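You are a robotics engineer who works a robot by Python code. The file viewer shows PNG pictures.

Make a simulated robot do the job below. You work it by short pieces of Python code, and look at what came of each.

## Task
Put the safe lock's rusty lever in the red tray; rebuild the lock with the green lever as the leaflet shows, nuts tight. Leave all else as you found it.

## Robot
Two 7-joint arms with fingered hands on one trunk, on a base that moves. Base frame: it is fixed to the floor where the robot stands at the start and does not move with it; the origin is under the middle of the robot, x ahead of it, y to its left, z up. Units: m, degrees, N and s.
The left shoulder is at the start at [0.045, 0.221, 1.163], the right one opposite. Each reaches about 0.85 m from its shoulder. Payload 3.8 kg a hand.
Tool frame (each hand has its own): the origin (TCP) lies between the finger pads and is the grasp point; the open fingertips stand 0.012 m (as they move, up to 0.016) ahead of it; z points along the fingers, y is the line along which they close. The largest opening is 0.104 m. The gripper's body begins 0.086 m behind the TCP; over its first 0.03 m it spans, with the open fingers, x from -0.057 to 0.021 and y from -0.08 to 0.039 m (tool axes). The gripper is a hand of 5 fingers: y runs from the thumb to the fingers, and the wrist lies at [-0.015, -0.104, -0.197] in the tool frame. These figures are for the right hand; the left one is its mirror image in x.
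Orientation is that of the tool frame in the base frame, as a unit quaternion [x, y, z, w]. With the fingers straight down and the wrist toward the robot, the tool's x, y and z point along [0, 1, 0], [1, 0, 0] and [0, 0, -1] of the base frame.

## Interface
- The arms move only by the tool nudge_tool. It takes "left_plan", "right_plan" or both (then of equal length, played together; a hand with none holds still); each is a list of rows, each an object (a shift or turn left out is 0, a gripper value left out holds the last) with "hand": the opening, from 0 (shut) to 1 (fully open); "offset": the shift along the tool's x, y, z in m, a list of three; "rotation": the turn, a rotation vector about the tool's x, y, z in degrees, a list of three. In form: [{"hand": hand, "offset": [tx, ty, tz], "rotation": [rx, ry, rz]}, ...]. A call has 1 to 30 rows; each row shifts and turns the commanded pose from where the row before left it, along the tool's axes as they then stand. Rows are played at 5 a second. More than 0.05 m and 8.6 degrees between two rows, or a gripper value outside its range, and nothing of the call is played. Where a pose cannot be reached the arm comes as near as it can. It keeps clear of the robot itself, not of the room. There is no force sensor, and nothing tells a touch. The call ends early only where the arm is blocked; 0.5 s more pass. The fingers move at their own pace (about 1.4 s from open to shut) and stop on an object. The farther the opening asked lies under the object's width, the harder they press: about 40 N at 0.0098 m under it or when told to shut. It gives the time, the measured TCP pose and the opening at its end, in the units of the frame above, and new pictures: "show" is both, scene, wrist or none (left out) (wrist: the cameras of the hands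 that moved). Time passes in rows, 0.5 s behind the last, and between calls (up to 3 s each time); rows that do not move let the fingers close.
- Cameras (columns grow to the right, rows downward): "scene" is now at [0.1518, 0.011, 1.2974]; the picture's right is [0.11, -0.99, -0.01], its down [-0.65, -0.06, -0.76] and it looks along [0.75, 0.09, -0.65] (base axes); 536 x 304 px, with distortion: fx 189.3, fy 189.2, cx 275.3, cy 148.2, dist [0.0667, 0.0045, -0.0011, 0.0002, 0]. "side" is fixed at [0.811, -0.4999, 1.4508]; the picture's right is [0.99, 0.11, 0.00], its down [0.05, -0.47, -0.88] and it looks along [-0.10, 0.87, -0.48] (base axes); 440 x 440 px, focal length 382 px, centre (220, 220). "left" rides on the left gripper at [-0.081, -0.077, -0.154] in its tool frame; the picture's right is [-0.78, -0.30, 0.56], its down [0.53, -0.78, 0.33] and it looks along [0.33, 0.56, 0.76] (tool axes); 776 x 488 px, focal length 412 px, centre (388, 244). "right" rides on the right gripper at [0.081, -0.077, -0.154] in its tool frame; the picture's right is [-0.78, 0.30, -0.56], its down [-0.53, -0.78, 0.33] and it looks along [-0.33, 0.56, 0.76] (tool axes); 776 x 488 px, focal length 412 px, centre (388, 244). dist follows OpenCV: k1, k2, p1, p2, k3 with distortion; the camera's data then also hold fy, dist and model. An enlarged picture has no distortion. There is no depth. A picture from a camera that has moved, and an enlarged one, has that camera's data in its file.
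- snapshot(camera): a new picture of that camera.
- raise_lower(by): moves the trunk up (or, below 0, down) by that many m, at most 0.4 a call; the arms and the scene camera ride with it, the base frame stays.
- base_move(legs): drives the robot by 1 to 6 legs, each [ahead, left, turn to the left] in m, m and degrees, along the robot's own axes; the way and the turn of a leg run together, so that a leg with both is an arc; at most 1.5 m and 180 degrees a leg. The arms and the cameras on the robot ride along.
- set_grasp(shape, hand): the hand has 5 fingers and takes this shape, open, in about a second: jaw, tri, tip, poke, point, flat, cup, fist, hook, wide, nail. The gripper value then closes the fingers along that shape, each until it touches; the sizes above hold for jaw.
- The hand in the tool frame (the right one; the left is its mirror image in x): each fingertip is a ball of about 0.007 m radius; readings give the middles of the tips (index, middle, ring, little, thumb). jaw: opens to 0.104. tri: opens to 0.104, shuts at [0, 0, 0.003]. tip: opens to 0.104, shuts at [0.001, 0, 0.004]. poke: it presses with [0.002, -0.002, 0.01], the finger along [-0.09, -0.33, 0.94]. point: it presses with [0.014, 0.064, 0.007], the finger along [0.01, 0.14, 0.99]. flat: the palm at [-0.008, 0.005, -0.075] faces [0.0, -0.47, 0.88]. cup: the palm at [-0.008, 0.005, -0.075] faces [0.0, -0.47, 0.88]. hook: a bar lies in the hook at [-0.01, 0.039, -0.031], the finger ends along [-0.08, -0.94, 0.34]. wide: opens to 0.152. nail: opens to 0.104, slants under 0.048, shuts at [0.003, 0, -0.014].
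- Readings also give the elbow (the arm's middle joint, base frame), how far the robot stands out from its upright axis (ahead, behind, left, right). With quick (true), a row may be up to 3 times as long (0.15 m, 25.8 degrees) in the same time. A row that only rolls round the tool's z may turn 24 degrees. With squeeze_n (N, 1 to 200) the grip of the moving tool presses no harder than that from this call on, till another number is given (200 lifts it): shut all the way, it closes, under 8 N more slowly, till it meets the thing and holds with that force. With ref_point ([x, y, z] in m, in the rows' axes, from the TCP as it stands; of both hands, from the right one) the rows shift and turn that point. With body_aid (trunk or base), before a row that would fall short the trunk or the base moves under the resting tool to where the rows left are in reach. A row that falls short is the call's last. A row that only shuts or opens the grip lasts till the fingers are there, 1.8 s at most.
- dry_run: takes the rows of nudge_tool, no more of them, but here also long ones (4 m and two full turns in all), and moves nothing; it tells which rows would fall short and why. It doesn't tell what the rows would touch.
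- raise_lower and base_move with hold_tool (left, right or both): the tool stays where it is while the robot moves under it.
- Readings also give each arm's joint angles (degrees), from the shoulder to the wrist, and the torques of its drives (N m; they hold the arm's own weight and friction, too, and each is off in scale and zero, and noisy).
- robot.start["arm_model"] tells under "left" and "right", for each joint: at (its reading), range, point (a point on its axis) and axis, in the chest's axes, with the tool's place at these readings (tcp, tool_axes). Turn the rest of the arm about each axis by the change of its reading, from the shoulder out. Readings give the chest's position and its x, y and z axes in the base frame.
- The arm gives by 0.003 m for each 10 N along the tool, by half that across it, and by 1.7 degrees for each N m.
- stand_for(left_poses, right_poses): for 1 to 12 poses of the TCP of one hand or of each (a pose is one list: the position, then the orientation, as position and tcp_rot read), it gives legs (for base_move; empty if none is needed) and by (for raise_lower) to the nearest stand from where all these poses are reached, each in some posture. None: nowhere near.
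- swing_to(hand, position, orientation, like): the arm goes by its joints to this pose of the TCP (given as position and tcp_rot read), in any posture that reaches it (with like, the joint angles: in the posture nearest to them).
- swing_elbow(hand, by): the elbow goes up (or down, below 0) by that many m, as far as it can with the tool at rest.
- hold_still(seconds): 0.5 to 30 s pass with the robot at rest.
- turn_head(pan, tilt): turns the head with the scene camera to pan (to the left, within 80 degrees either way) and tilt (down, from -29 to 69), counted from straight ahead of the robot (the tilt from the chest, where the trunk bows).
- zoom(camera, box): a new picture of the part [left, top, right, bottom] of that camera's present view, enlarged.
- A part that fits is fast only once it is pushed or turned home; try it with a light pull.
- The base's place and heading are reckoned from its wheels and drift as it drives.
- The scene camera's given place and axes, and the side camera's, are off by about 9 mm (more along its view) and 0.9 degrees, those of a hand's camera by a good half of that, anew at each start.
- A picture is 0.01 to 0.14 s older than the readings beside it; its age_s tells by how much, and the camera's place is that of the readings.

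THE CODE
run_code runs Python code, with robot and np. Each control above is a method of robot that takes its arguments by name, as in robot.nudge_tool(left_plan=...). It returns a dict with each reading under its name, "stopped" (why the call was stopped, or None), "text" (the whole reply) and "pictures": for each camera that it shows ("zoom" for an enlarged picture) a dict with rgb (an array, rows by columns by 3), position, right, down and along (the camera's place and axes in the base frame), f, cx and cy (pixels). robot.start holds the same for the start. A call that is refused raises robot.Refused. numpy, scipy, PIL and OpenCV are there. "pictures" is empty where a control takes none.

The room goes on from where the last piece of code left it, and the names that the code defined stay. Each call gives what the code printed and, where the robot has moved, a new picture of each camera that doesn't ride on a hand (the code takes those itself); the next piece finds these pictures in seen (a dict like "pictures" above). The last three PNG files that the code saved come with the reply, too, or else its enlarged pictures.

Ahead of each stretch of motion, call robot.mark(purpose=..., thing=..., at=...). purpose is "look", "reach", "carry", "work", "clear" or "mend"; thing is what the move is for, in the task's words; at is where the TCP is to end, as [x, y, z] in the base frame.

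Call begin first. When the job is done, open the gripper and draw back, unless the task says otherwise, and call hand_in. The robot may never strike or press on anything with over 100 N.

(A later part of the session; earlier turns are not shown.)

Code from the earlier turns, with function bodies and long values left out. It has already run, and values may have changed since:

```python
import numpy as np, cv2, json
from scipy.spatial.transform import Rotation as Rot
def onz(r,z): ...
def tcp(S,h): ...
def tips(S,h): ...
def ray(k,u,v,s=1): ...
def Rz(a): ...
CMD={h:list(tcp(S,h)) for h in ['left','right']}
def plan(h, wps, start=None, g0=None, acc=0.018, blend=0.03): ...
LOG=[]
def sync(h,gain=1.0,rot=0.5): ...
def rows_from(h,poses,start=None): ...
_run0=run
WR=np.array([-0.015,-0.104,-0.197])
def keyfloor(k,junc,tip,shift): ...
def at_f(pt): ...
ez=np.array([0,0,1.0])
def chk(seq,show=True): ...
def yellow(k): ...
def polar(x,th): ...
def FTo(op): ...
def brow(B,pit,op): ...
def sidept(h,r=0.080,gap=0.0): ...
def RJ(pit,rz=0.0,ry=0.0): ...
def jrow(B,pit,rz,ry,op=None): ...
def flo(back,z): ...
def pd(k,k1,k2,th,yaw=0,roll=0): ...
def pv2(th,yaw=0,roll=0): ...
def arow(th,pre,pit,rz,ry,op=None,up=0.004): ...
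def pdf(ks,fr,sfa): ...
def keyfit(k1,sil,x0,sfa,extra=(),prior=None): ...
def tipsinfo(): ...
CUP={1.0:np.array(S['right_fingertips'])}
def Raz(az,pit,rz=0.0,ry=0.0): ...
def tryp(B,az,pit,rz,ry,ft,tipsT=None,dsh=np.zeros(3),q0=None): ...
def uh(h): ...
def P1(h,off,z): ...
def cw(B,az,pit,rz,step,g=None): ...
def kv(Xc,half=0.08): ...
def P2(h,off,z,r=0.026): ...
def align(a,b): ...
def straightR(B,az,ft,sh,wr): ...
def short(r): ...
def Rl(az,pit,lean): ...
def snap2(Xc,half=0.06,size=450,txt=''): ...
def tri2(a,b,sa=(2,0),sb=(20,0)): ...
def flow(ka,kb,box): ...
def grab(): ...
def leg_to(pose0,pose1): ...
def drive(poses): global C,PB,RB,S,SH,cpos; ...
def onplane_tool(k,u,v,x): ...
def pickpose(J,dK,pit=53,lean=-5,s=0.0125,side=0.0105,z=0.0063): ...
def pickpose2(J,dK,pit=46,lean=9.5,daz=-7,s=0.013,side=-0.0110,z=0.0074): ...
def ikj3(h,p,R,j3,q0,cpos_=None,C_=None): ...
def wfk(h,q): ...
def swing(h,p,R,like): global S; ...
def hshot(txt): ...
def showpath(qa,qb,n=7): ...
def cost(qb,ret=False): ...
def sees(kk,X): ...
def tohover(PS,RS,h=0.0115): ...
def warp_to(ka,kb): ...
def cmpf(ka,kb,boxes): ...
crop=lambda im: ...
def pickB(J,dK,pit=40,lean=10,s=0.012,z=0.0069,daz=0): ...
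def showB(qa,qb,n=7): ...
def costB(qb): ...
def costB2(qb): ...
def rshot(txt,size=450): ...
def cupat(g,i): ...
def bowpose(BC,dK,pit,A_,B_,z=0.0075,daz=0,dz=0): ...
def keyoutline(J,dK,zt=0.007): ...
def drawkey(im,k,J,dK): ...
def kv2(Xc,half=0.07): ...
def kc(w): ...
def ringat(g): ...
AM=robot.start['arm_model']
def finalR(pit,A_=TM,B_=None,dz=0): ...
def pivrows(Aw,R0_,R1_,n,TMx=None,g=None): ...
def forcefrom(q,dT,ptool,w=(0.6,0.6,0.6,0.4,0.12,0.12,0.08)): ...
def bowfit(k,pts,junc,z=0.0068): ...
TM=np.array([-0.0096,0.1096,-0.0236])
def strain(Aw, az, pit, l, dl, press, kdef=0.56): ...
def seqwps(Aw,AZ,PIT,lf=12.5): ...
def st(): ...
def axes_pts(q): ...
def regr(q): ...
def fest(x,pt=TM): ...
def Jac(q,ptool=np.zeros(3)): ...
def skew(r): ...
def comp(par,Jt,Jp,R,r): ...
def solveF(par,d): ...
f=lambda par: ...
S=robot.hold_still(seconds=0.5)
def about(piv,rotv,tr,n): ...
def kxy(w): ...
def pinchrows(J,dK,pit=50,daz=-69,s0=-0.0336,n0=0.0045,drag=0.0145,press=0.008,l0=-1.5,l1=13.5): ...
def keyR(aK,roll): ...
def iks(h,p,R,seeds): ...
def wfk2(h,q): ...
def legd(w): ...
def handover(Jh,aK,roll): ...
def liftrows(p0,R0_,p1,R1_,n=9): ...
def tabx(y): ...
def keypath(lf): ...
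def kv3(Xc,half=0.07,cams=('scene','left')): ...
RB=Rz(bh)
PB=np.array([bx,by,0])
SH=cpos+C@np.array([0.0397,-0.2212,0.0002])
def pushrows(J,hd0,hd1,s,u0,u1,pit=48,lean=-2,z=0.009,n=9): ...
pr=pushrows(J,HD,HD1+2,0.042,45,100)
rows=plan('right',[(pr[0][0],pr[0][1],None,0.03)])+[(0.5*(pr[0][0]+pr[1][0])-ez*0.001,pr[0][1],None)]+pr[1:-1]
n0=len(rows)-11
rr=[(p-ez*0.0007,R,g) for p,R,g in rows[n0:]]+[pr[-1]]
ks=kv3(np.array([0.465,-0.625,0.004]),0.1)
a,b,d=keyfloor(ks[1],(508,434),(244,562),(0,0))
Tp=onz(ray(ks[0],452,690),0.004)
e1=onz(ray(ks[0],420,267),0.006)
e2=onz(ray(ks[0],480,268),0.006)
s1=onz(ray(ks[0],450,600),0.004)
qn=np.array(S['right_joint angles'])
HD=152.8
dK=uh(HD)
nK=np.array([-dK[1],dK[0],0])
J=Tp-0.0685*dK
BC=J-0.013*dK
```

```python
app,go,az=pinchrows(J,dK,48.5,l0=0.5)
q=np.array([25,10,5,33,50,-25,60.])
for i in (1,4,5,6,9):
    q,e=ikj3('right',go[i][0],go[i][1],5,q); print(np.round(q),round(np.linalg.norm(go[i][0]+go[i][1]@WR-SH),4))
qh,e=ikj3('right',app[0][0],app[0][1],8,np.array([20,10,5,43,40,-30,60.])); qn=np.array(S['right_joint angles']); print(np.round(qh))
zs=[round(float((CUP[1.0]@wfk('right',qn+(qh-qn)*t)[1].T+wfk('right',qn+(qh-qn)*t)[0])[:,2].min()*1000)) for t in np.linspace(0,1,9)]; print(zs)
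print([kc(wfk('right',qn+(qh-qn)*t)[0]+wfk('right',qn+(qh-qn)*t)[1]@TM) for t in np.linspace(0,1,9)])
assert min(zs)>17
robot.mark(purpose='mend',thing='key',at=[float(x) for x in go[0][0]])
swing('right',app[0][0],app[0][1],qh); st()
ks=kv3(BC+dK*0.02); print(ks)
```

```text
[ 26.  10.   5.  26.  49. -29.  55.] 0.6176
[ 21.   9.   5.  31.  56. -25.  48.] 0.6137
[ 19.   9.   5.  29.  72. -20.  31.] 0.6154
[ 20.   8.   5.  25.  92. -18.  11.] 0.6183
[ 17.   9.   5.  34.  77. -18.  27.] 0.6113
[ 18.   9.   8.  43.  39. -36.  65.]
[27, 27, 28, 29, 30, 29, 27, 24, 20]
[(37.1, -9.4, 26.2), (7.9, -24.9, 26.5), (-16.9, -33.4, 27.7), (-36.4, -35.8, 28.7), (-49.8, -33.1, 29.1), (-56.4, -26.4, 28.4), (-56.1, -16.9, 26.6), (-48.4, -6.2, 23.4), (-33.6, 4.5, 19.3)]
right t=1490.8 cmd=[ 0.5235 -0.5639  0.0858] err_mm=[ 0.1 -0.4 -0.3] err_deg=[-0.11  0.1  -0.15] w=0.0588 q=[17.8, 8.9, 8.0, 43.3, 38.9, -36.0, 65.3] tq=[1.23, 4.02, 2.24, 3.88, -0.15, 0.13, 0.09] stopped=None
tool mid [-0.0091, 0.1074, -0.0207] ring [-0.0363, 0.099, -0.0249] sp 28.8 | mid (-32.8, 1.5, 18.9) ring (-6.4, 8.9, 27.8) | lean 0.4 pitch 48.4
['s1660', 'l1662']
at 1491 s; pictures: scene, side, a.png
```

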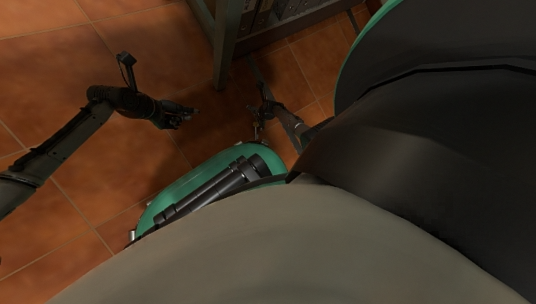

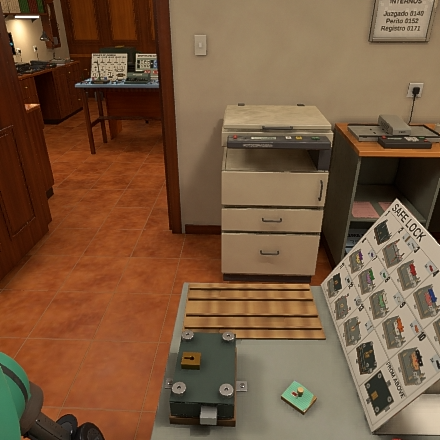

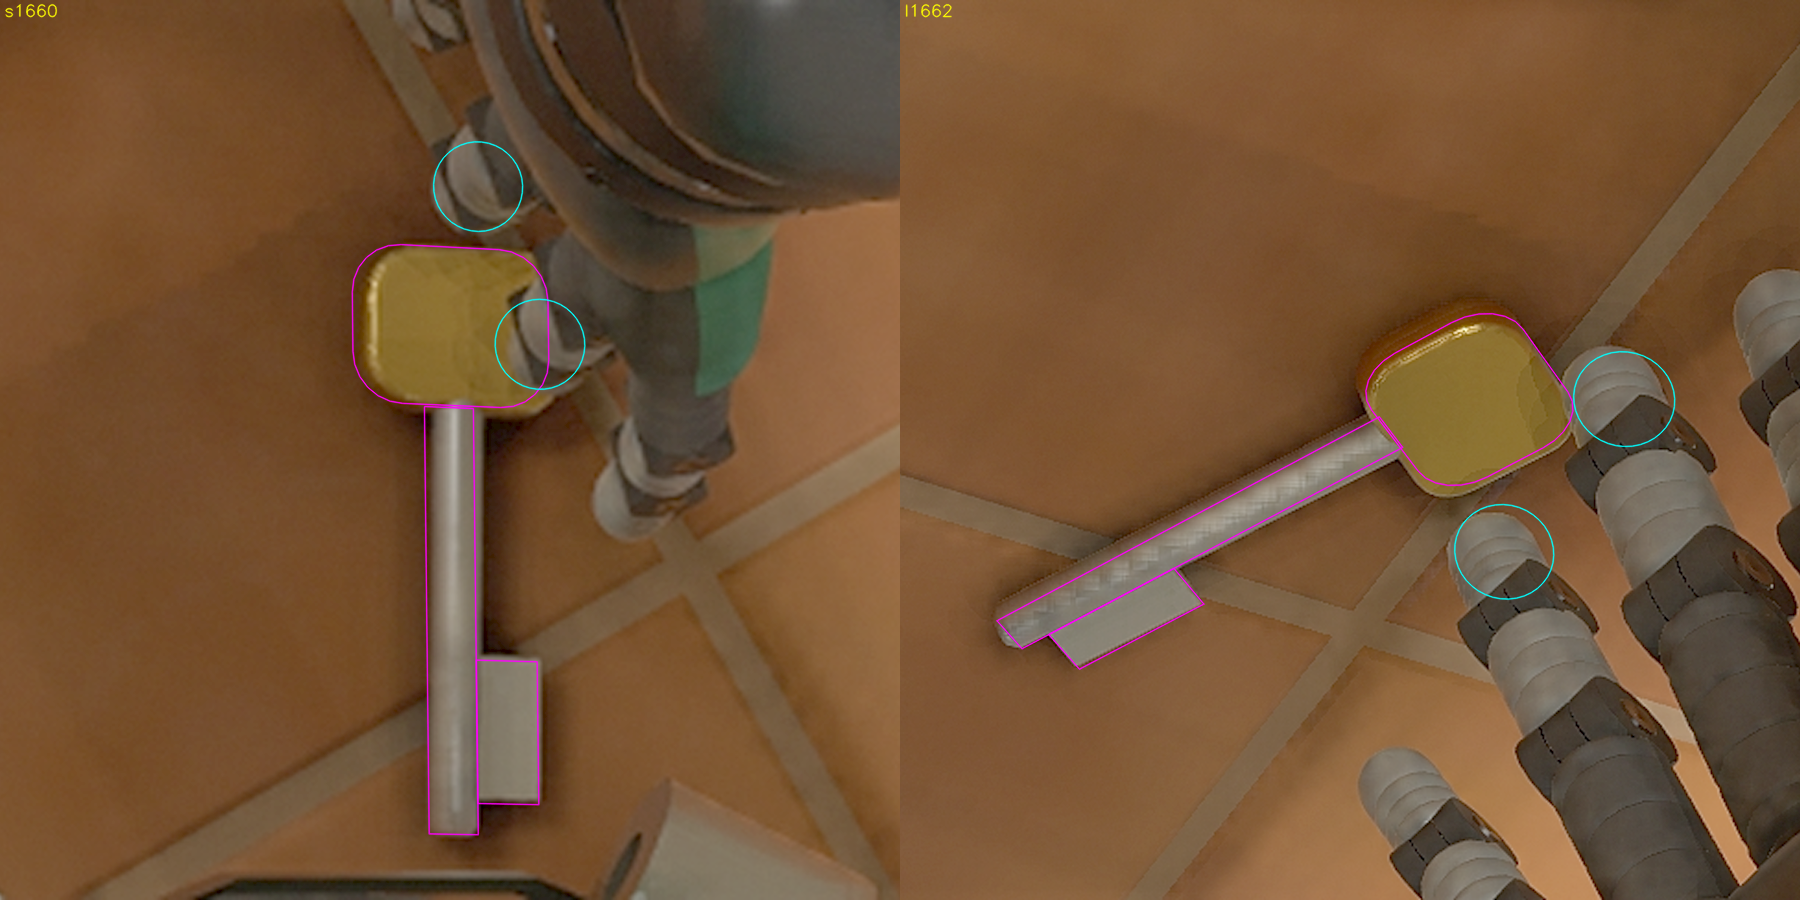

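```python
Tp=J+0.0685*dK; J=J+0.0013*nK; dK=(Tp-J)/np.linalg.norm(Tp-J); nK=np.array([-dK[1],dK[0],0]); BC=J-0.013*dK; HD=np.degrees(np.arctan2(dK[1],dK[0]))
TM0=TM.copy(); TM=np.array([-0.0093,0.1080,-0.0214])
app,go,az=pinchrows(J,dK,48.5,daz=-69.5,l0=0.3,drag=0.016,s0=-0.0338)
r=robot.dry_run(right_plan=rows_from('right',app[1:]+go)); print(short(r)); assert short(r)=='OK'
_run0(right=app[1:]); st()
m=kc(tips(S,'right')[1])
if abs(m[0]+33.8)<1.8 and abs(m[1]-4.5)<2.2:
    dz=np.clip(0.0093-m[2]/1000,-0.001,0.001)*0.6
    go2=[(p+ez*dz,R,g) for p,R,g in go]
    try:
        _run0(right=go2)
    except RuntimeError as e: print(e); CMD['right']=[x.copy() for x in tcp(S,'right')]
    st(); print(fest(LOG[-1])[1])
ks=kv3(BC+dK*0.02); print(ks)
```

```text
OK
right t=1491.7 cmd=[ 0.5248 -0.5689  0.0761] err_mm=[ 0.1  0.5 -1.4] err_deg=[-0.08 -0.06 -0.05] w=0.0588 q=[21.5, 9.2, 8.8, 36.0, 42.0, -33.4, 61.6] tq=[0.36, 4.76, 1.71, 3.32, -0.22, -0.08, 0.15] stopped=None
tool mid [-0.0091, 0.1074, -0.0207] ring [-0.0363, 0.099, -0.0249] sp 28.8 | mid (-33.6, 3.1, 8.0) ring (-7.2, 10.4, 16.9) | lean 0.4 pitch 48.4
time: 1492.9
left_position: [0.5935, -0.3823, 0.2622]
left_tcp_rot: [0.184, 0.824, -0.523, -0.12]
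left_gripper_width: 0.0469
left_shape: tri
left_fingertips: [[-0.0089, 0.0306, 0.004], [0.0086, 0.0301, 0.0041], [0.025, -0.0081, -0.0554], [0.0359, -0.0076, -0.0616], [0.0007, -0.0302, 0.0029]]
left_joint angles: [55.6, 12.6, -74.2, 64.6, 62.1, -55.3, 98.7]
left_joint torques: [9.76, -1.46, 4.16, 5.0, 0.45, 0.12, 0.15]
left_elbow: [0.4455, -0.0456, 0.6116]
right_position: [0.5243, -0.572, 0.0632]
right_tcp_rot: [0.929, -0.049, 0.024, -0.365]
right_gripper_width: 0.0589
right_shape: cup
right_fingertips: [[0.0187, 0.0977, -0.0274], [-0.008, 0.1095, -0.0227], [-0.0374, 0.0981, -0.0234], [-0.0643, 0.076, -0.0394], [0.0544, 0.0402, -0.0334]]
right_joint angles: [24.1, 8.5, 6.0, 32.1, 32.2, -28.7, 70.0]
right_joint torques: [1.34, 6.34, 2.22, 1.76, -0.97, 0.47, 0.24]
right_elbow: [0.3767, -0.5812, 0.5851]
right joints allow a turn about the tool's z of: [20.0, -10.0]
trunk travel left (down, up): [-0.002, 0.454]
robot x, y, heading: [0.1968, -0.3419, 7.3]
stands out: [0.505, 0.353, 0.352, 0.38]
chest position: [0.3149, -0.3238, 0.8905]
chest axes: [[0.8527, 0.1112, -0.5104], [-0.1296, 0.9916, -0.0004], [0.506, 0.0665, 0.86]]
head pan, tilt: [-40.1, 61.9]
stopped in row 5 (right hand): the arm was blocked; the commanded pose is now the measured one
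right t=1492.9 cmd=[ 0.5069 -0.5665  0.0719] err_mm=[17.4 -5.5 -8.7] err_deg=[-3.92 13.56  0.86] w=0.0589 q=[24.1, 8.5, 6.0, 32.1, 32.2, -28.7, 70.0] tq=[1.34, 6.34, 2.22, 1.76, -0.97, 0.47, 0.24] stopped=stopped in row 5 (right hand): the arm was blocked; the commanded pose is now the measured one
stopped: stopped in row 5 (right hand): the arm was blocked; the commanded pose is now the measured one
tool mid [-0.008, 0.1095, -0.0227] ring [-0.0374, 0.0981, -0.0234] sp 31.5 | mid (-41.5, 13.7, 5.2) ring (-11.3, 17.5, 13.2) | lean 0.5 pitch 42.9
[0.6 4.4 1. ]
['s1664', 'l1666']
at 1493 s; pictures: scene, side, a.png
```

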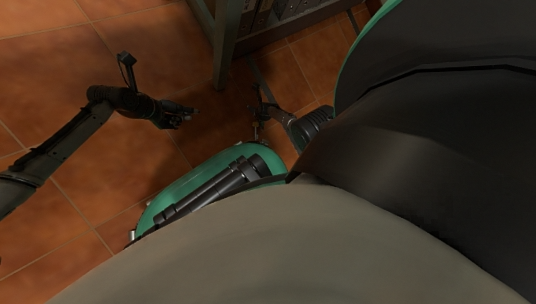

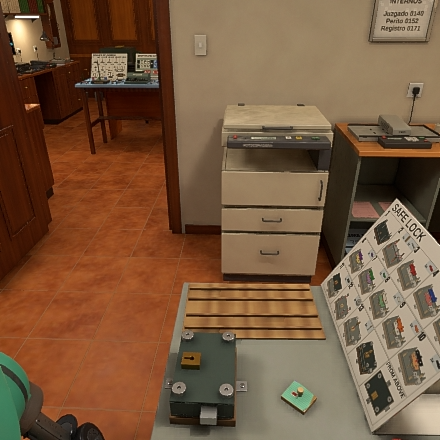

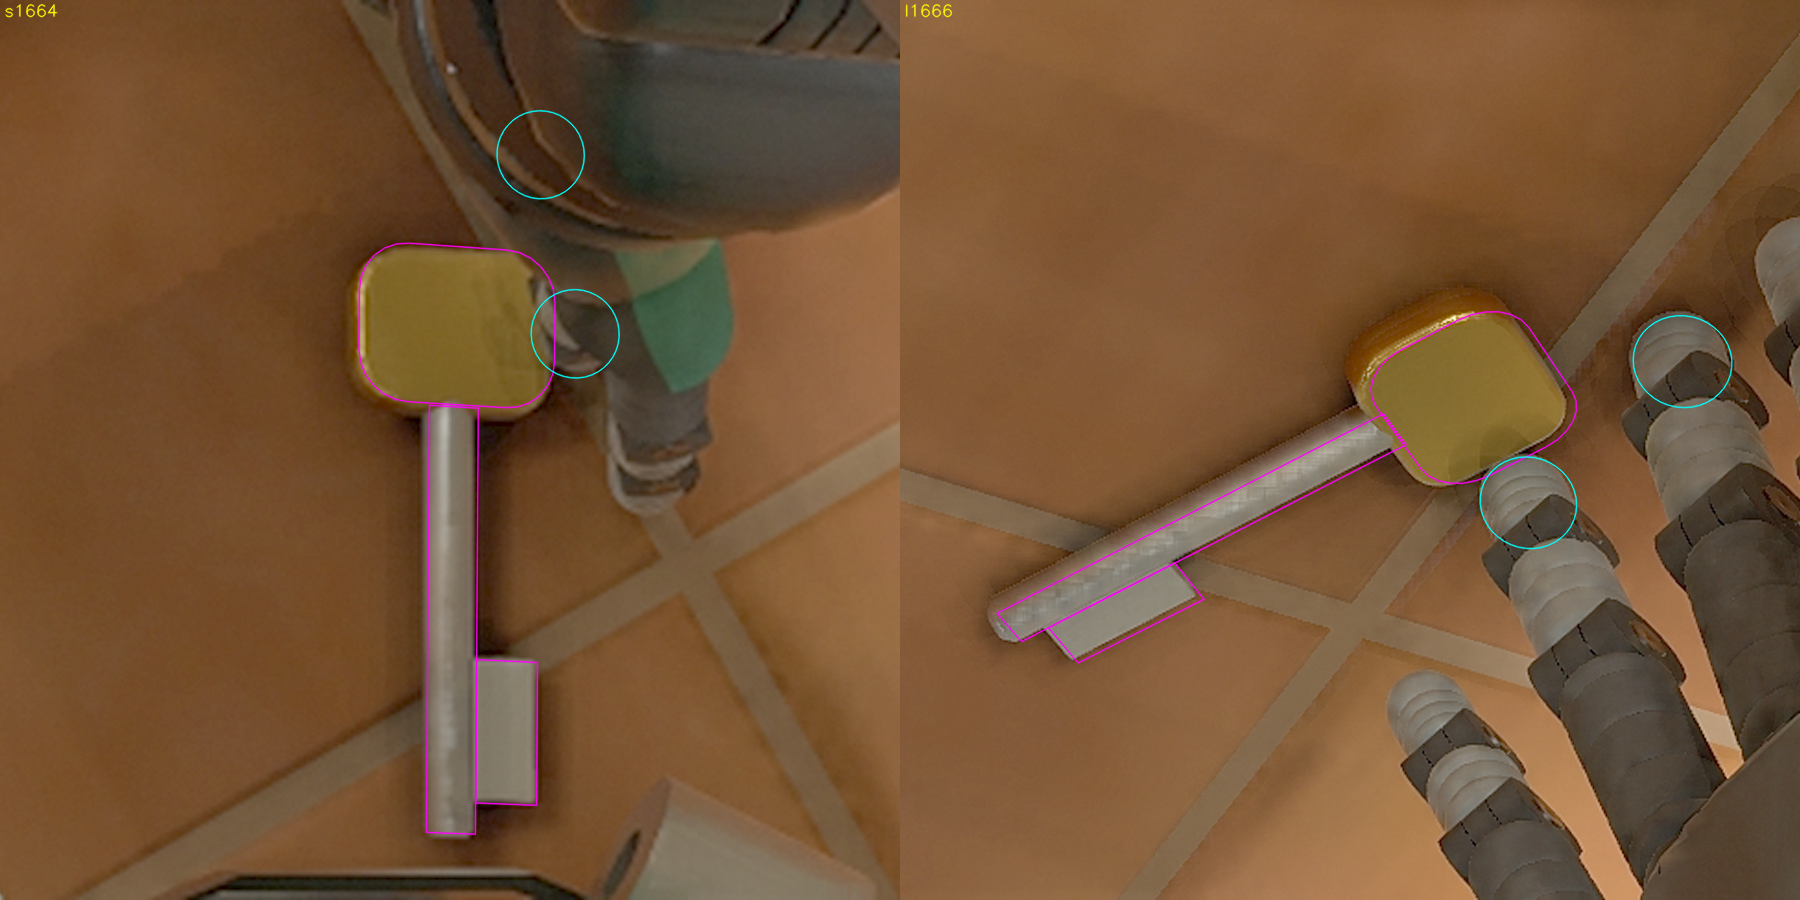

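```python
st(); print(J,dK,BC)
ks=kv3(J*0.5+BC*0.5,0.11)
from PIL import Image
k=robot.snapshot(camera='scene'); Image.fromarray(k['pictures']['scene']['rgb']).resize((1608,912)).save('b.png')
print(robot.start['text'][:3000])
```

```text
tool mid [-0.008, 0.1095, -0.0227] ring [-0.0374, 0.0981, -0.0234] sp 31.5 | mid (-41.5, 13.7, 5.2) ring (-11.3, 17.5, 13.2) | lean 0.5 pitch 42.9
[ 0.4764 -0.6345  0.004 ] [-0.8806  0.4739  0.    ] [ 0.4878 -0.6407  0.004 ]
time: 0.0
left_position: [0.4742, 0.2855, 1.0642]
left_tcp_rot: [0.707, 0.707, 0.0, 0.0]
left_gripper_width: 0.1038
left_shape: jaw
left_fingertips: [[-0.0052, 0.0583, 0.003], [0.011, 0.0591, 0.0041], [0.0278, 0.0602, -0.0003], [0.0429, 0.0575, -0.0192], [-0.0003, -0.0594, 0.0024]]
left_joint angles: [43.3, 36.9, -0.6, 123.3, 41.4, -114.9, 21.8]
left_joint torques: [12.05, 4.54, 5.05, 2.45, -0.33, 0.66, 0.18]
left_elbow: [0.2046, 0.3971, 0.9944]
right_position: [0.4483, -0.1355, 0.9694]
right_tcp_rot: [0.707, 0.707, 0.0, 0.0]
right_gripper_width: 0.1037
right_shape: jaw
right_fingertips: [[0.0062, 0.0576, 0.0026], [-0.0107, 0.0595, 0.0045], [-0.0281, 0.0585, 0.0001], [-0.0428, 0.0571, -0.0187], [-0.0005, -0.0586, 0.0018]]
right_joint angles: [28.2, 8.2, -17.0, 132.2, 3.2, -114.6, 19.9]
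right_joint torques: [7.56, 0.0, 3.11, 5.45, -0.46, 1.21, 0.09]
right_elbow: [0.174, -0.2552, 0.9044]
trunk travel left (down, up): [-0.24, 0.216]
robot x, y, heading: [-0.0017, -0.0024, -0.1]
stands out: [0.55, 0.316, 0.471, 0.315]
chest position: [0.0067, 0.0, 1.168]
chest axes: [[0.9923, 0.0, -0.1235], [0.0, 1.0, -0.0001], [0.1235, 0.0001, 0.9923]]
head pan, tilt: [6.3, 33.9]
at 1493 s; pictures: a.png, b.png
```

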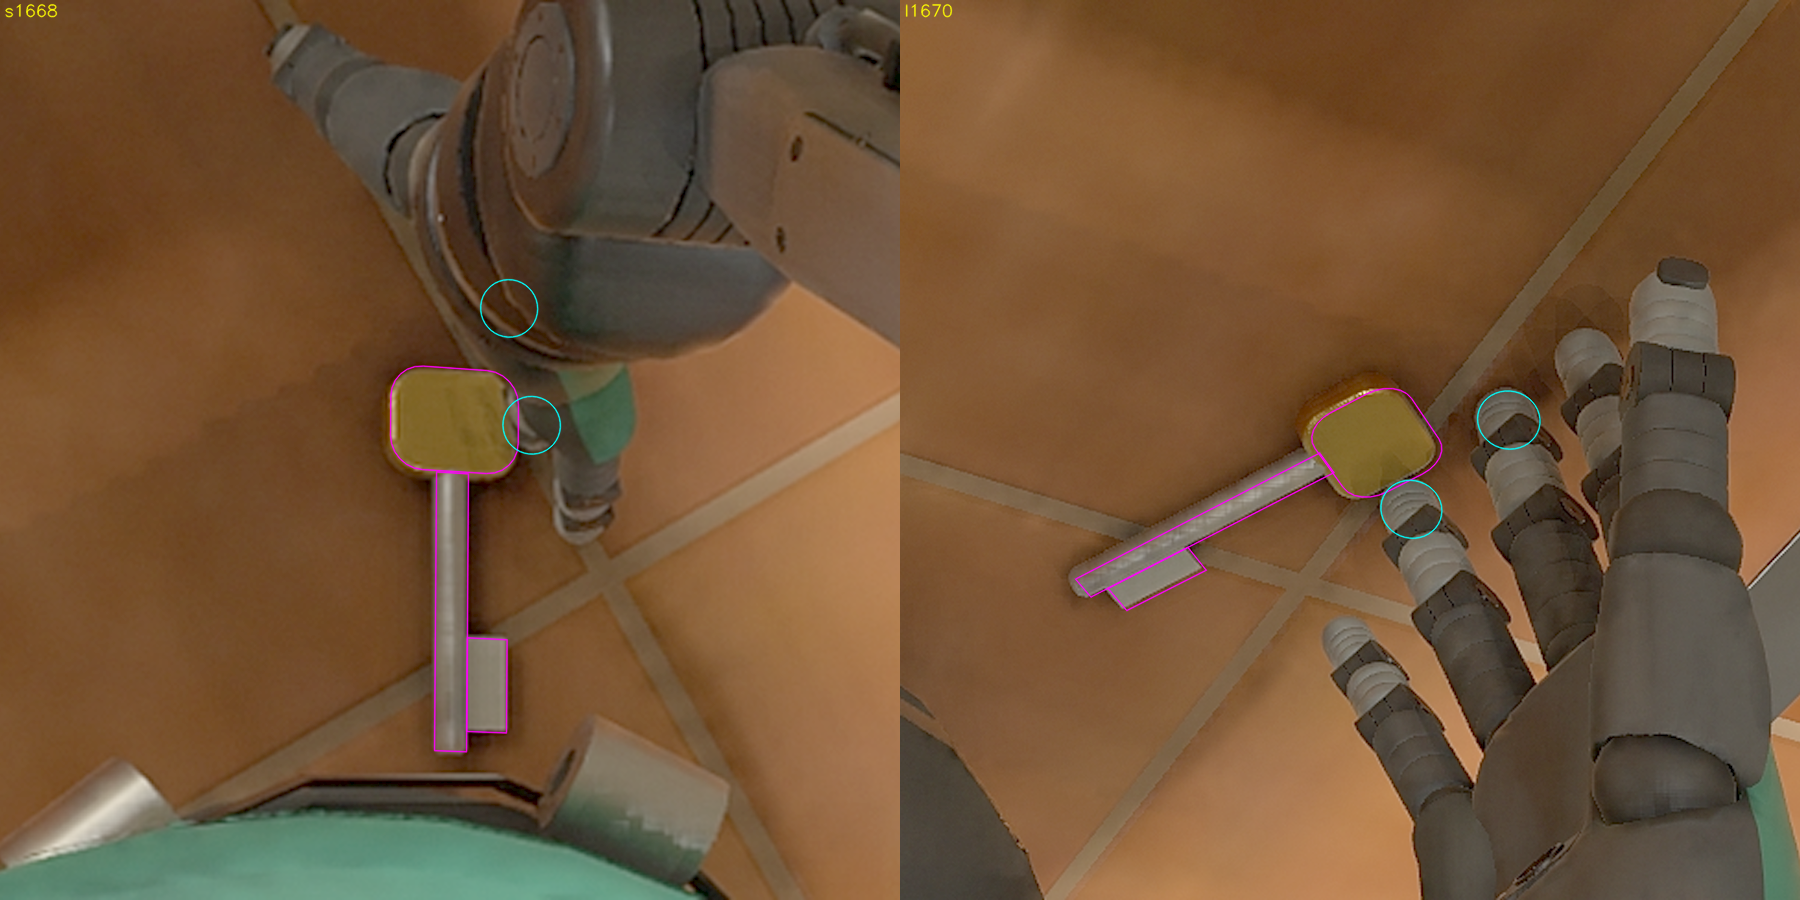

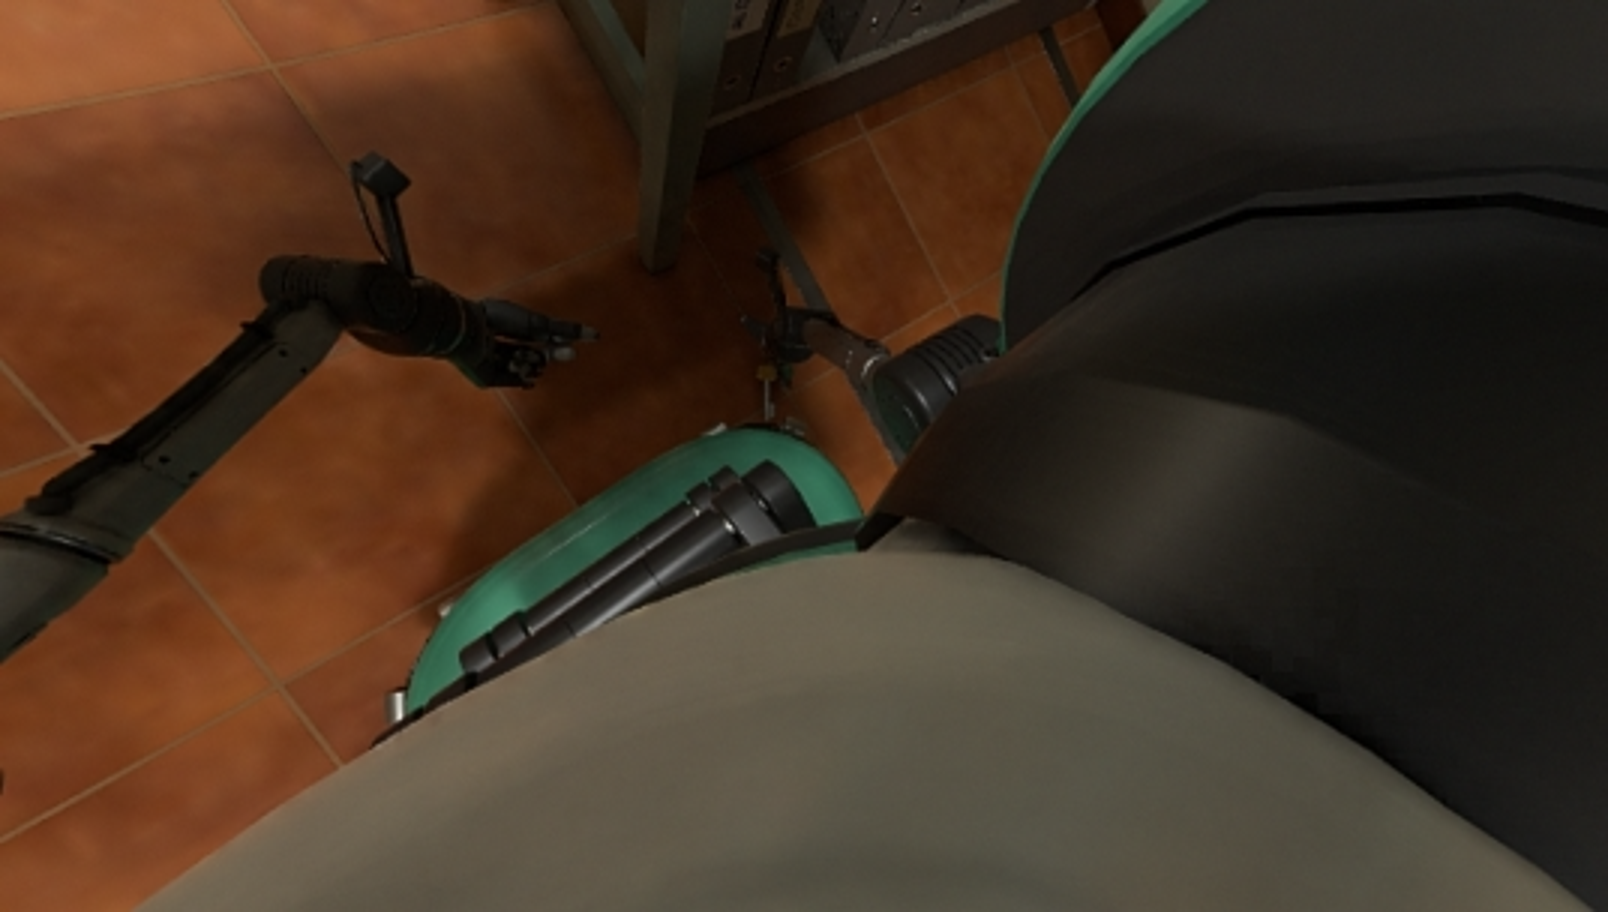

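```python
import linecache
import re
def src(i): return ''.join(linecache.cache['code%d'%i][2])
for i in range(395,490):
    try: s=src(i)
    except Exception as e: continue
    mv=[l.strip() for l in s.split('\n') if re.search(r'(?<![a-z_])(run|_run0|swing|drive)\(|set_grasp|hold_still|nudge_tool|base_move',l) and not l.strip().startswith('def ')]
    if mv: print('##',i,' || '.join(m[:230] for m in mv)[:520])
```

```text
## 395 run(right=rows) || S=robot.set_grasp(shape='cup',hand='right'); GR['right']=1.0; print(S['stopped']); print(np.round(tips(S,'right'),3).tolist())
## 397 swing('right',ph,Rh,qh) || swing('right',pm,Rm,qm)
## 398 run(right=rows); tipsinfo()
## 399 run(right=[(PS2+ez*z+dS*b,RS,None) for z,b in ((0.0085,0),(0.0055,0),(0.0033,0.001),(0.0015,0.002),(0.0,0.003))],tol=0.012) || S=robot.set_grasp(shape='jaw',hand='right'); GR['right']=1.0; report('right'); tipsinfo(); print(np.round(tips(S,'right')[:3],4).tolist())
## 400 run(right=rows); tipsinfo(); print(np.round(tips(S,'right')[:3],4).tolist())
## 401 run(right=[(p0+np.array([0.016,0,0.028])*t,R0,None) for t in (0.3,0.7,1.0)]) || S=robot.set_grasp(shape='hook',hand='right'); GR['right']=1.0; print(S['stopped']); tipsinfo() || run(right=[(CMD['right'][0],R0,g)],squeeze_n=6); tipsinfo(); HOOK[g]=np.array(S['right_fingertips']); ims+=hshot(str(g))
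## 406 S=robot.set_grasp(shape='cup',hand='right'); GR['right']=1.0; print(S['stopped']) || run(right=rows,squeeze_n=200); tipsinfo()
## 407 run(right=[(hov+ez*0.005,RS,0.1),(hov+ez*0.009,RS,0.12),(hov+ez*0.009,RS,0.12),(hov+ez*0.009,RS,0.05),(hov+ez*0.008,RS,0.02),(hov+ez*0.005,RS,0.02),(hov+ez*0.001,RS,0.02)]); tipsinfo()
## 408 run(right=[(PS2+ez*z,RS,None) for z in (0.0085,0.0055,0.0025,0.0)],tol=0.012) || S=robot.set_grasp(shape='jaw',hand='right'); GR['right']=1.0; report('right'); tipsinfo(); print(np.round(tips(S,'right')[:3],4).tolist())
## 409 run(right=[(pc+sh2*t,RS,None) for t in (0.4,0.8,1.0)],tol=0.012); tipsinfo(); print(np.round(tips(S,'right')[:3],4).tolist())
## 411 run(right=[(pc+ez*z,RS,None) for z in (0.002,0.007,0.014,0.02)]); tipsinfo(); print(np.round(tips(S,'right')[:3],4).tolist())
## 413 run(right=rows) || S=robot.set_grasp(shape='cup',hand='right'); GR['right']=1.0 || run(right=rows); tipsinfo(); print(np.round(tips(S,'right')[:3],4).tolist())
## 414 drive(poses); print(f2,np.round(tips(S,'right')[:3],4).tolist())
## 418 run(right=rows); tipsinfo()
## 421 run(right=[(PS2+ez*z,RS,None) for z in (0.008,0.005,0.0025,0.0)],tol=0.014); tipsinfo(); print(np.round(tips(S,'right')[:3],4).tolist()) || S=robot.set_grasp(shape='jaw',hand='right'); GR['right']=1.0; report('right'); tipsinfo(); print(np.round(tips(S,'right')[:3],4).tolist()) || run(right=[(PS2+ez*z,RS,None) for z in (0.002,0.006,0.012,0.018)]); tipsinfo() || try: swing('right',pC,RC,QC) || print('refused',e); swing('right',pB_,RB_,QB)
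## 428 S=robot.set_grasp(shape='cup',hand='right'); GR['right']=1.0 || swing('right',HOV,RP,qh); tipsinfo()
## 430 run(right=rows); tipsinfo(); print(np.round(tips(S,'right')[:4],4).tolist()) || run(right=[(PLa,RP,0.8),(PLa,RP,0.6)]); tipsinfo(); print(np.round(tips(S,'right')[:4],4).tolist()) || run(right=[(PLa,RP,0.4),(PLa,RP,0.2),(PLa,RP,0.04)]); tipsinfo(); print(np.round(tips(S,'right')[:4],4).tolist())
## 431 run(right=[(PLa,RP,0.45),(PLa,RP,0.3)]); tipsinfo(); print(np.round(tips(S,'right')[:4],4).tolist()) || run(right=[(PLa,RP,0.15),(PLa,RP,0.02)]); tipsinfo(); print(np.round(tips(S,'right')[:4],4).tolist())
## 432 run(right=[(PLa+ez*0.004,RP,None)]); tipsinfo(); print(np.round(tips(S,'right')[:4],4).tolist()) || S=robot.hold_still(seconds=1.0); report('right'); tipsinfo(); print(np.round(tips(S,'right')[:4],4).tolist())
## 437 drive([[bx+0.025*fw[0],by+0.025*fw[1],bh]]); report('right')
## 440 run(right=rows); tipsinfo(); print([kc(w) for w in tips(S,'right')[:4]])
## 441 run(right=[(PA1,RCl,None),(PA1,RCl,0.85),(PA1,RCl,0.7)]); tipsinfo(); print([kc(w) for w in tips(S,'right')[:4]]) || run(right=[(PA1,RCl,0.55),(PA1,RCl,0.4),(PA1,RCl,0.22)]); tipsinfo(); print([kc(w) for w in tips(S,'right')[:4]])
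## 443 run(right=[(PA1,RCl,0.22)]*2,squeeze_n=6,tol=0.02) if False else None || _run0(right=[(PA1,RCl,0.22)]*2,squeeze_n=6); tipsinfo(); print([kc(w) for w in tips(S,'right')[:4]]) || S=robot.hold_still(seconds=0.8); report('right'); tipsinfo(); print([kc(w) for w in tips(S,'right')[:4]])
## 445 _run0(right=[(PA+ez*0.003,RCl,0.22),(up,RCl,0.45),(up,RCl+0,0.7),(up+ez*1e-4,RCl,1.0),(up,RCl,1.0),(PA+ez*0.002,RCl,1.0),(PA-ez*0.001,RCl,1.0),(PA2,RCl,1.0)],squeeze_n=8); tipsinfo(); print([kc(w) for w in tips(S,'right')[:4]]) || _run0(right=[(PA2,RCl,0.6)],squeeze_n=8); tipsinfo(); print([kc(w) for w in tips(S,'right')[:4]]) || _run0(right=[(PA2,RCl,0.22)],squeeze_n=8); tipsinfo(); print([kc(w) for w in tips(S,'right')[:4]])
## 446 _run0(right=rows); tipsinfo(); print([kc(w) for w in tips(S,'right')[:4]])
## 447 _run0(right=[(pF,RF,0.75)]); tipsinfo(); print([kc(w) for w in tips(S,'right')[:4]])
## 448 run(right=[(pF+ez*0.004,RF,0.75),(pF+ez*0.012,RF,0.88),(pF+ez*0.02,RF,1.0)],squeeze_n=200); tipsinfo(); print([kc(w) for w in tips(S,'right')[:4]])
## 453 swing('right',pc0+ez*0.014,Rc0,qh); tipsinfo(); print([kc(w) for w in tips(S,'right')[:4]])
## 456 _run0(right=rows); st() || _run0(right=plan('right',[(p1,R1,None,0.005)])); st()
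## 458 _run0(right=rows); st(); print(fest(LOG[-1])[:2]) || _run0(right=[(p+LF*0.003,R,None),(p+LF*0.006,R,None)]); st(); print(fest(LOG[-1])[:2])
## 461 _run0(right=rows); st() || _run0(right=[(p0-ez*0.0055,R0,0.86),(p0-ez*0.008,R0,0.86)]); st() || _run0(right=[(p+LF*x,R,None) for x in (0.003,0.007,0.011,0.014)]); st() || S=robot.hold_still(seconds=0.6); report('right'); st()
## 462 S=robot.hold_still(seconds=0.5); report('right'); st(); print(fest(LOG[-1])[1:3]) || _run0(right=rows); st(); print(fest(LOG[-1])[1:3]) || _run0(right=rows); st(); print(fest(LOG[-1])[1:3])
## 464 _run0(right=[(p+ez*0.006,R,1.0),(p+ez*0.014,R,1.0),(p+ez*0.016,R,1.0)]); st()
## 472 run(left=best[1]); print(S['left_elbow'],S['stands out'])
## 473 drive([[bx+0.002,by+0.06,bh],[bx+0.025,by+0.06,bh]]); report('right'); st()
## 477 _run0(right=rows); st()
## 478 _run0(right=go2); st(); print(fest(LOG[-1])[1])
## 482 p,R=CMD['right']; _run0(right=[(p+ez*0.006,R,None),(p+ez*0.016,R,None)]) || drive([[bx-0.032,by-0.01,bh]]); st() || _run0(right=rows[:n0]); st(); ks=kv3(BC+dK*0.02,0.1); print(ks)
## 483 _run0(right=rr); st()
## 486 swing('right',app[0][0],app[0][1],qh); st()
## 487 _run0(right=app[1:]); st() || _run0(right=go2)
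at 1493 s; pictures: none, as the robot has not moved
```

```python
def pinch2(pit=50,daz=-60,s0=-0.0340,n0=0.005,l0=0.0,drag=0.0155,press=0.008,l1=13.5):
    az=HD+daz; LF=uh(az+90); A=J+s0*dK+n0*nK; A[2]=0.0073
    def P_(lat,dz,l,g=None):
        R=Rl(az,pit,l); return (A+lat*LF+dz*ez-R@TM,R,g)
    app=[P_(0,0.012,l0),P_(0,0.006,l0),P_(0,0.002,l0)]
    pl=[P_(0,0,l0),P_(0,-0.003,l0)]
    pr=[P_(0,-0.0055,l0,0.86),P_(0,-press,l0,0.86)]
    dr=[P_(drag*f,-press,l0) for f in (0.25,0.52,0.78,1.0)]
    ln=[P_(drag+0.003*f,-press-0.0022*f,l0+(l1-l0)*f) for f in (0.27,0.54,0.79,1.0)]
    rl=[P_(0.011,-0.008,l1+0.5),P_(0.005,-0.005,l1+1),P_(0.003,-0.003,l1+1.5)]
    return app,pl,pr,dr,ln,rl,az
p,R=CMD['right']; up=[(p+ez*0.006,R,None),(p+ez*0.016,R,None)]
for pit in (48.5,50,52):
  for daz in (-66,-60,-54):
    a=pinch2(pit,daz); rows=up+plan('right',[(a[0][0][0],a[0][0][1],None,0.02)],start=up[-1][:2])+sum(a[:6],[])[1:]
    r=robot.dry_run(right_plan=rows_from('right',rows))
    print(pit,daz,len(rows),short(r),[round(float(np.linalg.norm(x[-1][0]+x[-1][1]@WR-SH)),4) for x in a[:6]], np.round(ikj3('right',*a[3][-1][:2],6,S['right_joint angles'])[0]),np.round(ikj3('right',*a[4][-1][:2],6,S['right_joint angles'])[0]))
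print(SH,AM['right']['range'])
```

```text
48.5 -66 22 OK [0.6089, 0.6138, 0.6186, 0.6156, 0.6178, 0.6133] [ 24.  10.   6.  29.  48. -30.  54.] [ 19.   9.   6.  26.  90. -19.  10.]
48.5 -60 23 OK [0.6089, 0.6137, 0.6185, 0.6158, 0.6193, 0.6146] [ 24.  10.   6.  29.  47. -31.  49.] [ 20.  10.   6.  24.  91. -21.   3.]
48.5 -54 24 OK [0.6088, 0.6136, 0.6185, 0.6161, 0.621, 0.6162] [ 24.  10.   6.  28.  46. -32.  44.] [ 22.  11.   6.  21.  92. -24.  -4.]
50 -66 22 OK [0.61, 0.6148, 0.6197, 0.6166, 0.6188, 0.6143] [ 24.  11.   6.  28.  52. -31.  50.] [ 20.   9.   6.  25.  93. -21.   7.]
50 -60 23 OK [0.6101, 0.6149, 0.6197, 0.617, 0.6205, 0.6159] [ 24.  11.   6.  27.  51. -32.  45.] [ 21.  10.   6.  22.  94. -24.   0.]
50 -54 24 other/post short by 0.005 m a [0.6102, 0.615, 0.6198, 0.6174, 0.6224, 0.6176] [ 25.  11.   6.  27.  49. -33.  40.] [ 23.  11.   6.  17.  95. -26.  -7.]
52 -66 23 OK [0.6119, 0.6167, 0.6215, 0.6185, 0.6207, 0.6162] [ 25.  12.   6.  25.  57. -33.  45.] [ 21.  10.   6.  21.  98. -24.   2.]
52 -60 23 OK [0.6122, 0.617, 0.6218, 0.619, 0.6225, 0.6179] [ 26.  12.   6.  24.  56. -34.  40.] [ 24.  12.   6.  16.  98. -27.  -5.]
52 -54 25 other/none short by 0.006 m a [0.6124, 0.6172, 0.622, 0.6196, 0.6246, 0.6198] [ 26.  12.   6.  23.  54. -35.  35.] [ 27.  13.   6.  11.  99. -29. -12.]
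[ 0.378  -0.5372  0.8713] [[-66.0, 170.0], [-23.0, 147.0], [-147.0, 147.0], [2.0, 144.0], [-164.0, 164.0], [-115.0, 115.0], [-172.0, 172.0]]
at 1493 s; pictures: scene, side
```

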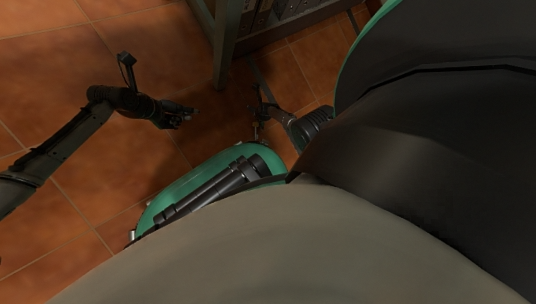

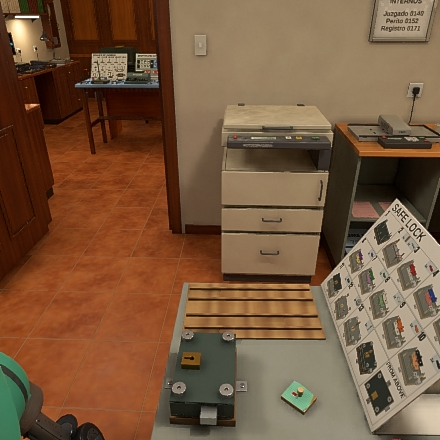

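```python
app,pl,pr,dr,ln,rl,az=pinch2(49,-60)
robot.mark(purpose='mend',thing='key',at=[float(a) for a in pl[0][0]])
p,R=CMD['right']; _run0(right=[(p+ez*0.006,R,None),(p+ez*0.016,R,None)]); st()
sync('right',1,1)
qh=ikj3('right',app[0][0],app[0][1],6,S['right_joint angles'])[0]; print(np.round(qh))
swing('right',app[0][0],app[0][1],qh); st()
ks=kv3(BC+dK*0.02); print(ks)
```

```text
right t=1494.8 cmd=[ 0.5243 -0.572   0.0792] err_mm=[-0.1  0.8  2.3] err_deg=[ 1.79 -0.39  0.14] w=0.0589 q=[17.7, 8.7, 6.8, 43.9, 32.4, -34.3, 71.5] tq=[0.31, 3.15, 2.33, 3.34, -0.22, 0.18, 0.08] stopped=None
tool mid [-0.0086, 0.1081, -0.0215] ring [-0.0376, 0.0974, -0.0244] sp 31.0 | mid (-39.5, 9.7, 20.6) ring (-10.5, 15.5, 29.8) | lean 0.7 pitch 44.7
[ 18.  11.   6.  43.  41. -38.  58.]
right t=1495.7 cmd=[ 0.5107 -0.5678  0.0868] err_mm=[ 0.1 -0.5 -0.3] err_deg=[-0.23 -0.   -0.33] w=0.0589 q=[17.5, 10.8, 5.3, 43.3, 40.9, -37.5, 58.9] tq=[1.48, 4.92, 2.73, 3.49, 0.03, -0.01, 0.05] stopped=None
tool mid [-0.0086, 0.1081, -0.0215] ring [-0.0376, 0.0974, -0.0244] sp 31.0 | mid (-34.7, 5.6, 19.4) ring (-7.1, 15.7, 29.3) | lean -0.0 pitch 48.8
['s1672', 'l1674']
at 1496 s; pictures: scene, side, a.png
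```

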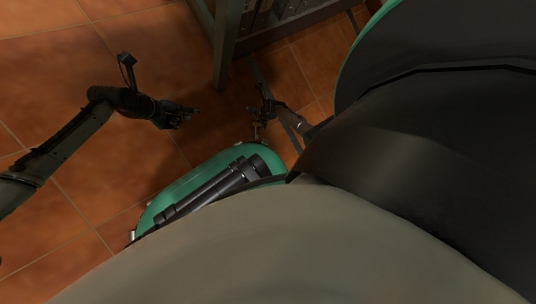

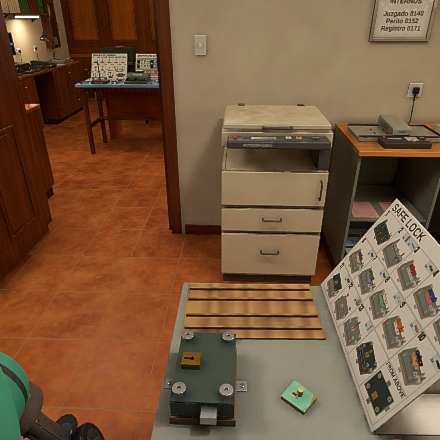

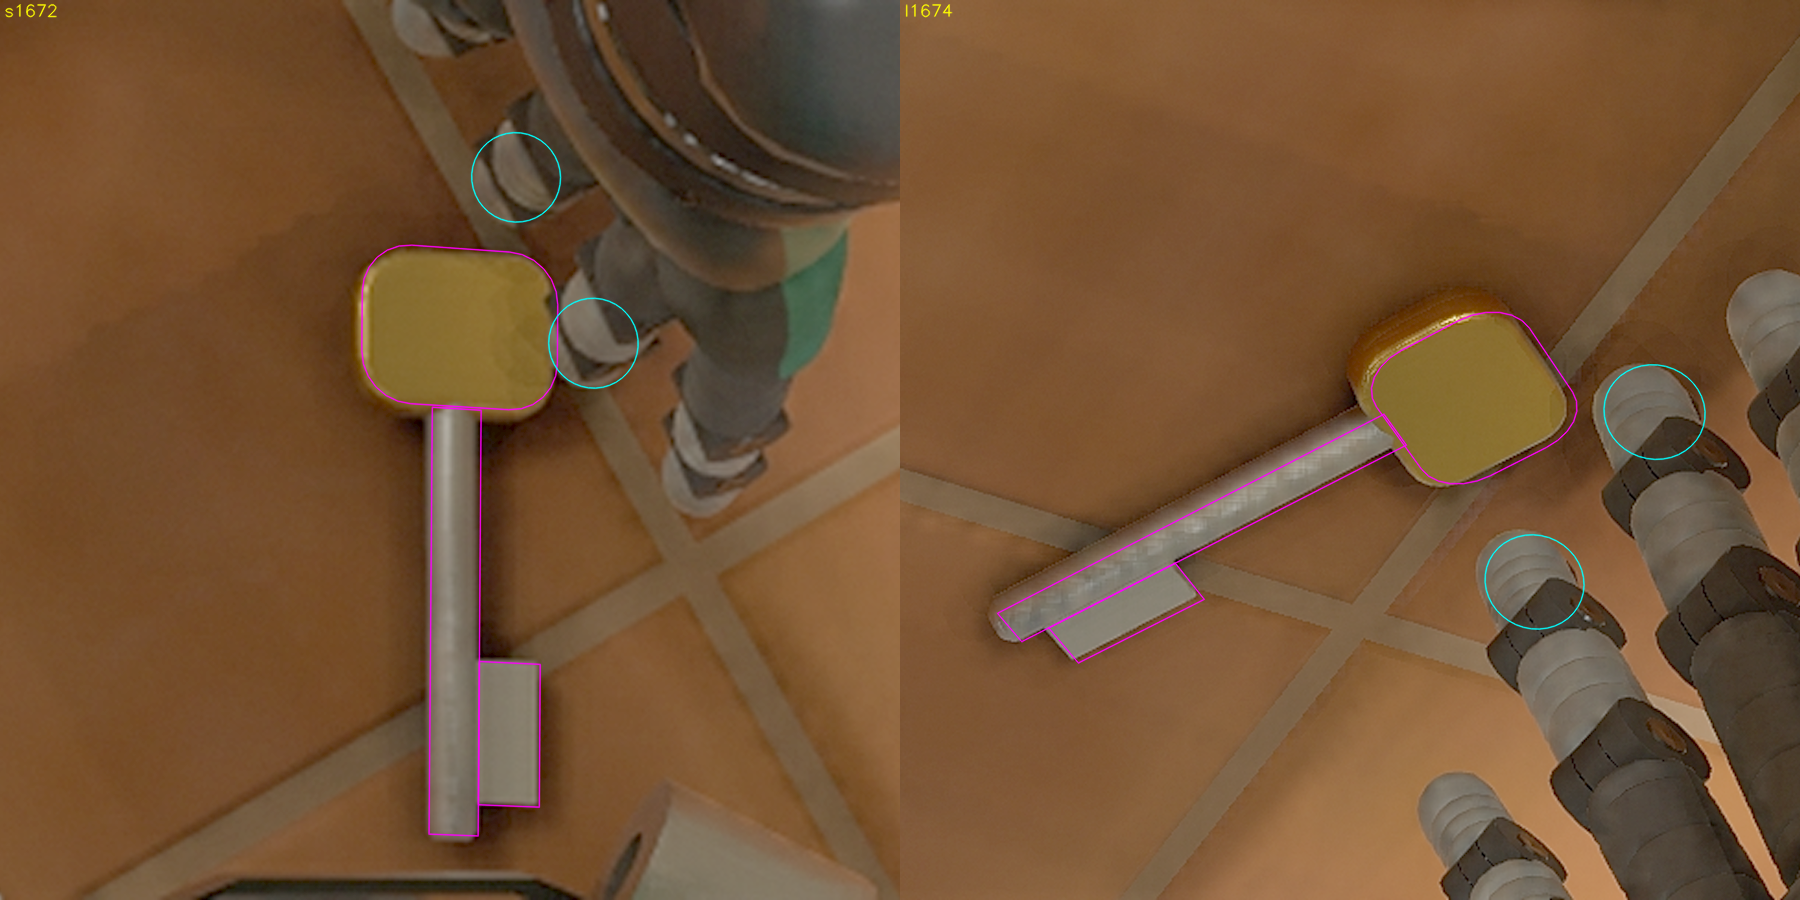

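```python
TLOG=[]
def st2(tag):
    T=tips(S,'right'); TLOG.append((tag,S['time'],T.copy(),np.array(S['right_fingertips']),tcp(S,'right'),[x.copy() for x in CMD['right']])); print(tag,end=' '); st(); return T
def attempt(app,pl,pr,dr,az,rel=True):
    LF=uh(az+90); u=uh(az)
    _run0(right=app[1:]+pl); T=st2('plant'); m=kxy(T[1])
    if not(-0.0365<m[0]<-0.0318 and 0.001<m[1]<0.009 and T[1][2]<0.009): print('plant off'); return 0
    _run0(right=pr); T=st2('press')
    _run0(right=dr); T=st2('drag'); m,rg=kxy(T[1]),kxy(T[2]); D=np.linalg.norm(T[2]-T[1])
    if not(-0.037<m[0]<-0.028 and D>0.038 and -0.002<m[1]<0.011):
        print('no spread'); _run0(right=[(dr[1][0]+ez*0.001,dr[1][1],None),(pl[1][0]+LF*0.002,pl[1][1],1.0),(app[1][0],app[1][1],1.0),app[0]]); st2('back'); return 1
    sh=max(0,m[0]+0.0325); tgt=np.array([0.0085+sh,0.0135])
    dy=np.clip(np.arctan2(*(tgt-m)[::-1])-np.arctan2(*(rg-m)[::-1]),-0.17,0.17)
    ex=np.clip(0.003+(np.linalg.norm(tgt-m)-D)*1.2,0.0,0.006)
    lat=(T[2]-T[1])@LF; l=np.clip(0.5*np.radians(13.5)+0.5*(np.arctan2(T[2][2]-T[1][2],lat)+np.radians(1)),np.radians(11),np.radians(16))
    print('yaw',np.degrees(dy),'extra',ex,'lean',np.degrees(l))
    p,R=CMD['right']; rows=[]
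    for f in (0.26,0.53,0.79,1.0):
        Q=Rot.from_rotvec(ez*dy*f).as_matrix()@Rot.from_rotvec(-u*l*f).as_matrix()
        rows.append((T[1]+Q@(p-T[1])+(LF*(ex+0.0016)+ez*0.0012)*f,Q@R,None))
    _run0(right=rows); T=st2('lean'); m,rg=kxy(T[1]),kxy(T[2])
    u=Rz(np.degrees(dy))@u; LF=Rz(np.degrees(dy))@LF
    if T[2][2]-T[1][2]>0.0015 and rg[0]-m[0]>0.0375:
        l=np.arctan2(T[2][2]-T[1][2],(T[2]-T[1])@LF)+np.radians(0.8)
        _run0(right=about(T[1],-u*l,LF*0.0005,1)); T=st2('lean2'); m,rg=kxy(T[1]),kxy(T[2])
    if T[2][2]-T[1][2]>0.0025 or rg[0]-m[0]<0.036 or not rel: print('ring not down'); return 2
    p,R=CMD['right']; V0=p+R@TM; V1=T[1]+LF*0.003; V1[2]=0.0043; rows=[]
    for f,fz in ((0.4,0.25),(0.8,0.6),(1.0,1.0)):
        Rf=Rot.from_rotvec(-u*np.radians(1.0)*f).as_matrix()@R; rows.append((V0+(V1-V0)*np.array([f,f,fz])-Rf@TM,Rf,None))
    _run0(right=rows); st2('release'); return 3
TM=np.array([-0.0088,0.1081,-0.0215]); app,pl,pr,dr,ln,rl,az=pinch2(49,-61,s0=-0.0343,n0=0.005)
try: res=attempt(app,pl,pr,dr,az)
except RuntimeError as e: print(e); res=-1; CMD['right']=[x.copy() for x in tcp(S,'right')]; st2('blocked')
print(res); ks=kv3(BC+dK*0.02); print(ks)
```

```text
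right t=1496.9 cmd=[ 0.5119 -0.5679  0.0718] err_mm=[-0.8  0.7  1. ] err_deg=[-0.43 -0.03 -0.1 ] w=0.0589 q=[23.3, 10.4, 5.9, 32.3, 44.3, -33.5, 53.3] tq=[1.21, 4.37, 2.15, 2.72, -0.24, 0.32, 0.14] stopped=None
plant tool mid [-0.0101, 0.1077, -0.0204] ring [-0.0376, 0.0974, -0.0244] sp 29.6 | mid (-31.7, 4.9, 5.6) ring (-5.8, 14.9, 15.9) | lean 0.0 pitch 48.6
plant off
0
['s1676', 'l1678']
at 1497 s; pictures: scene, side, a.png
```

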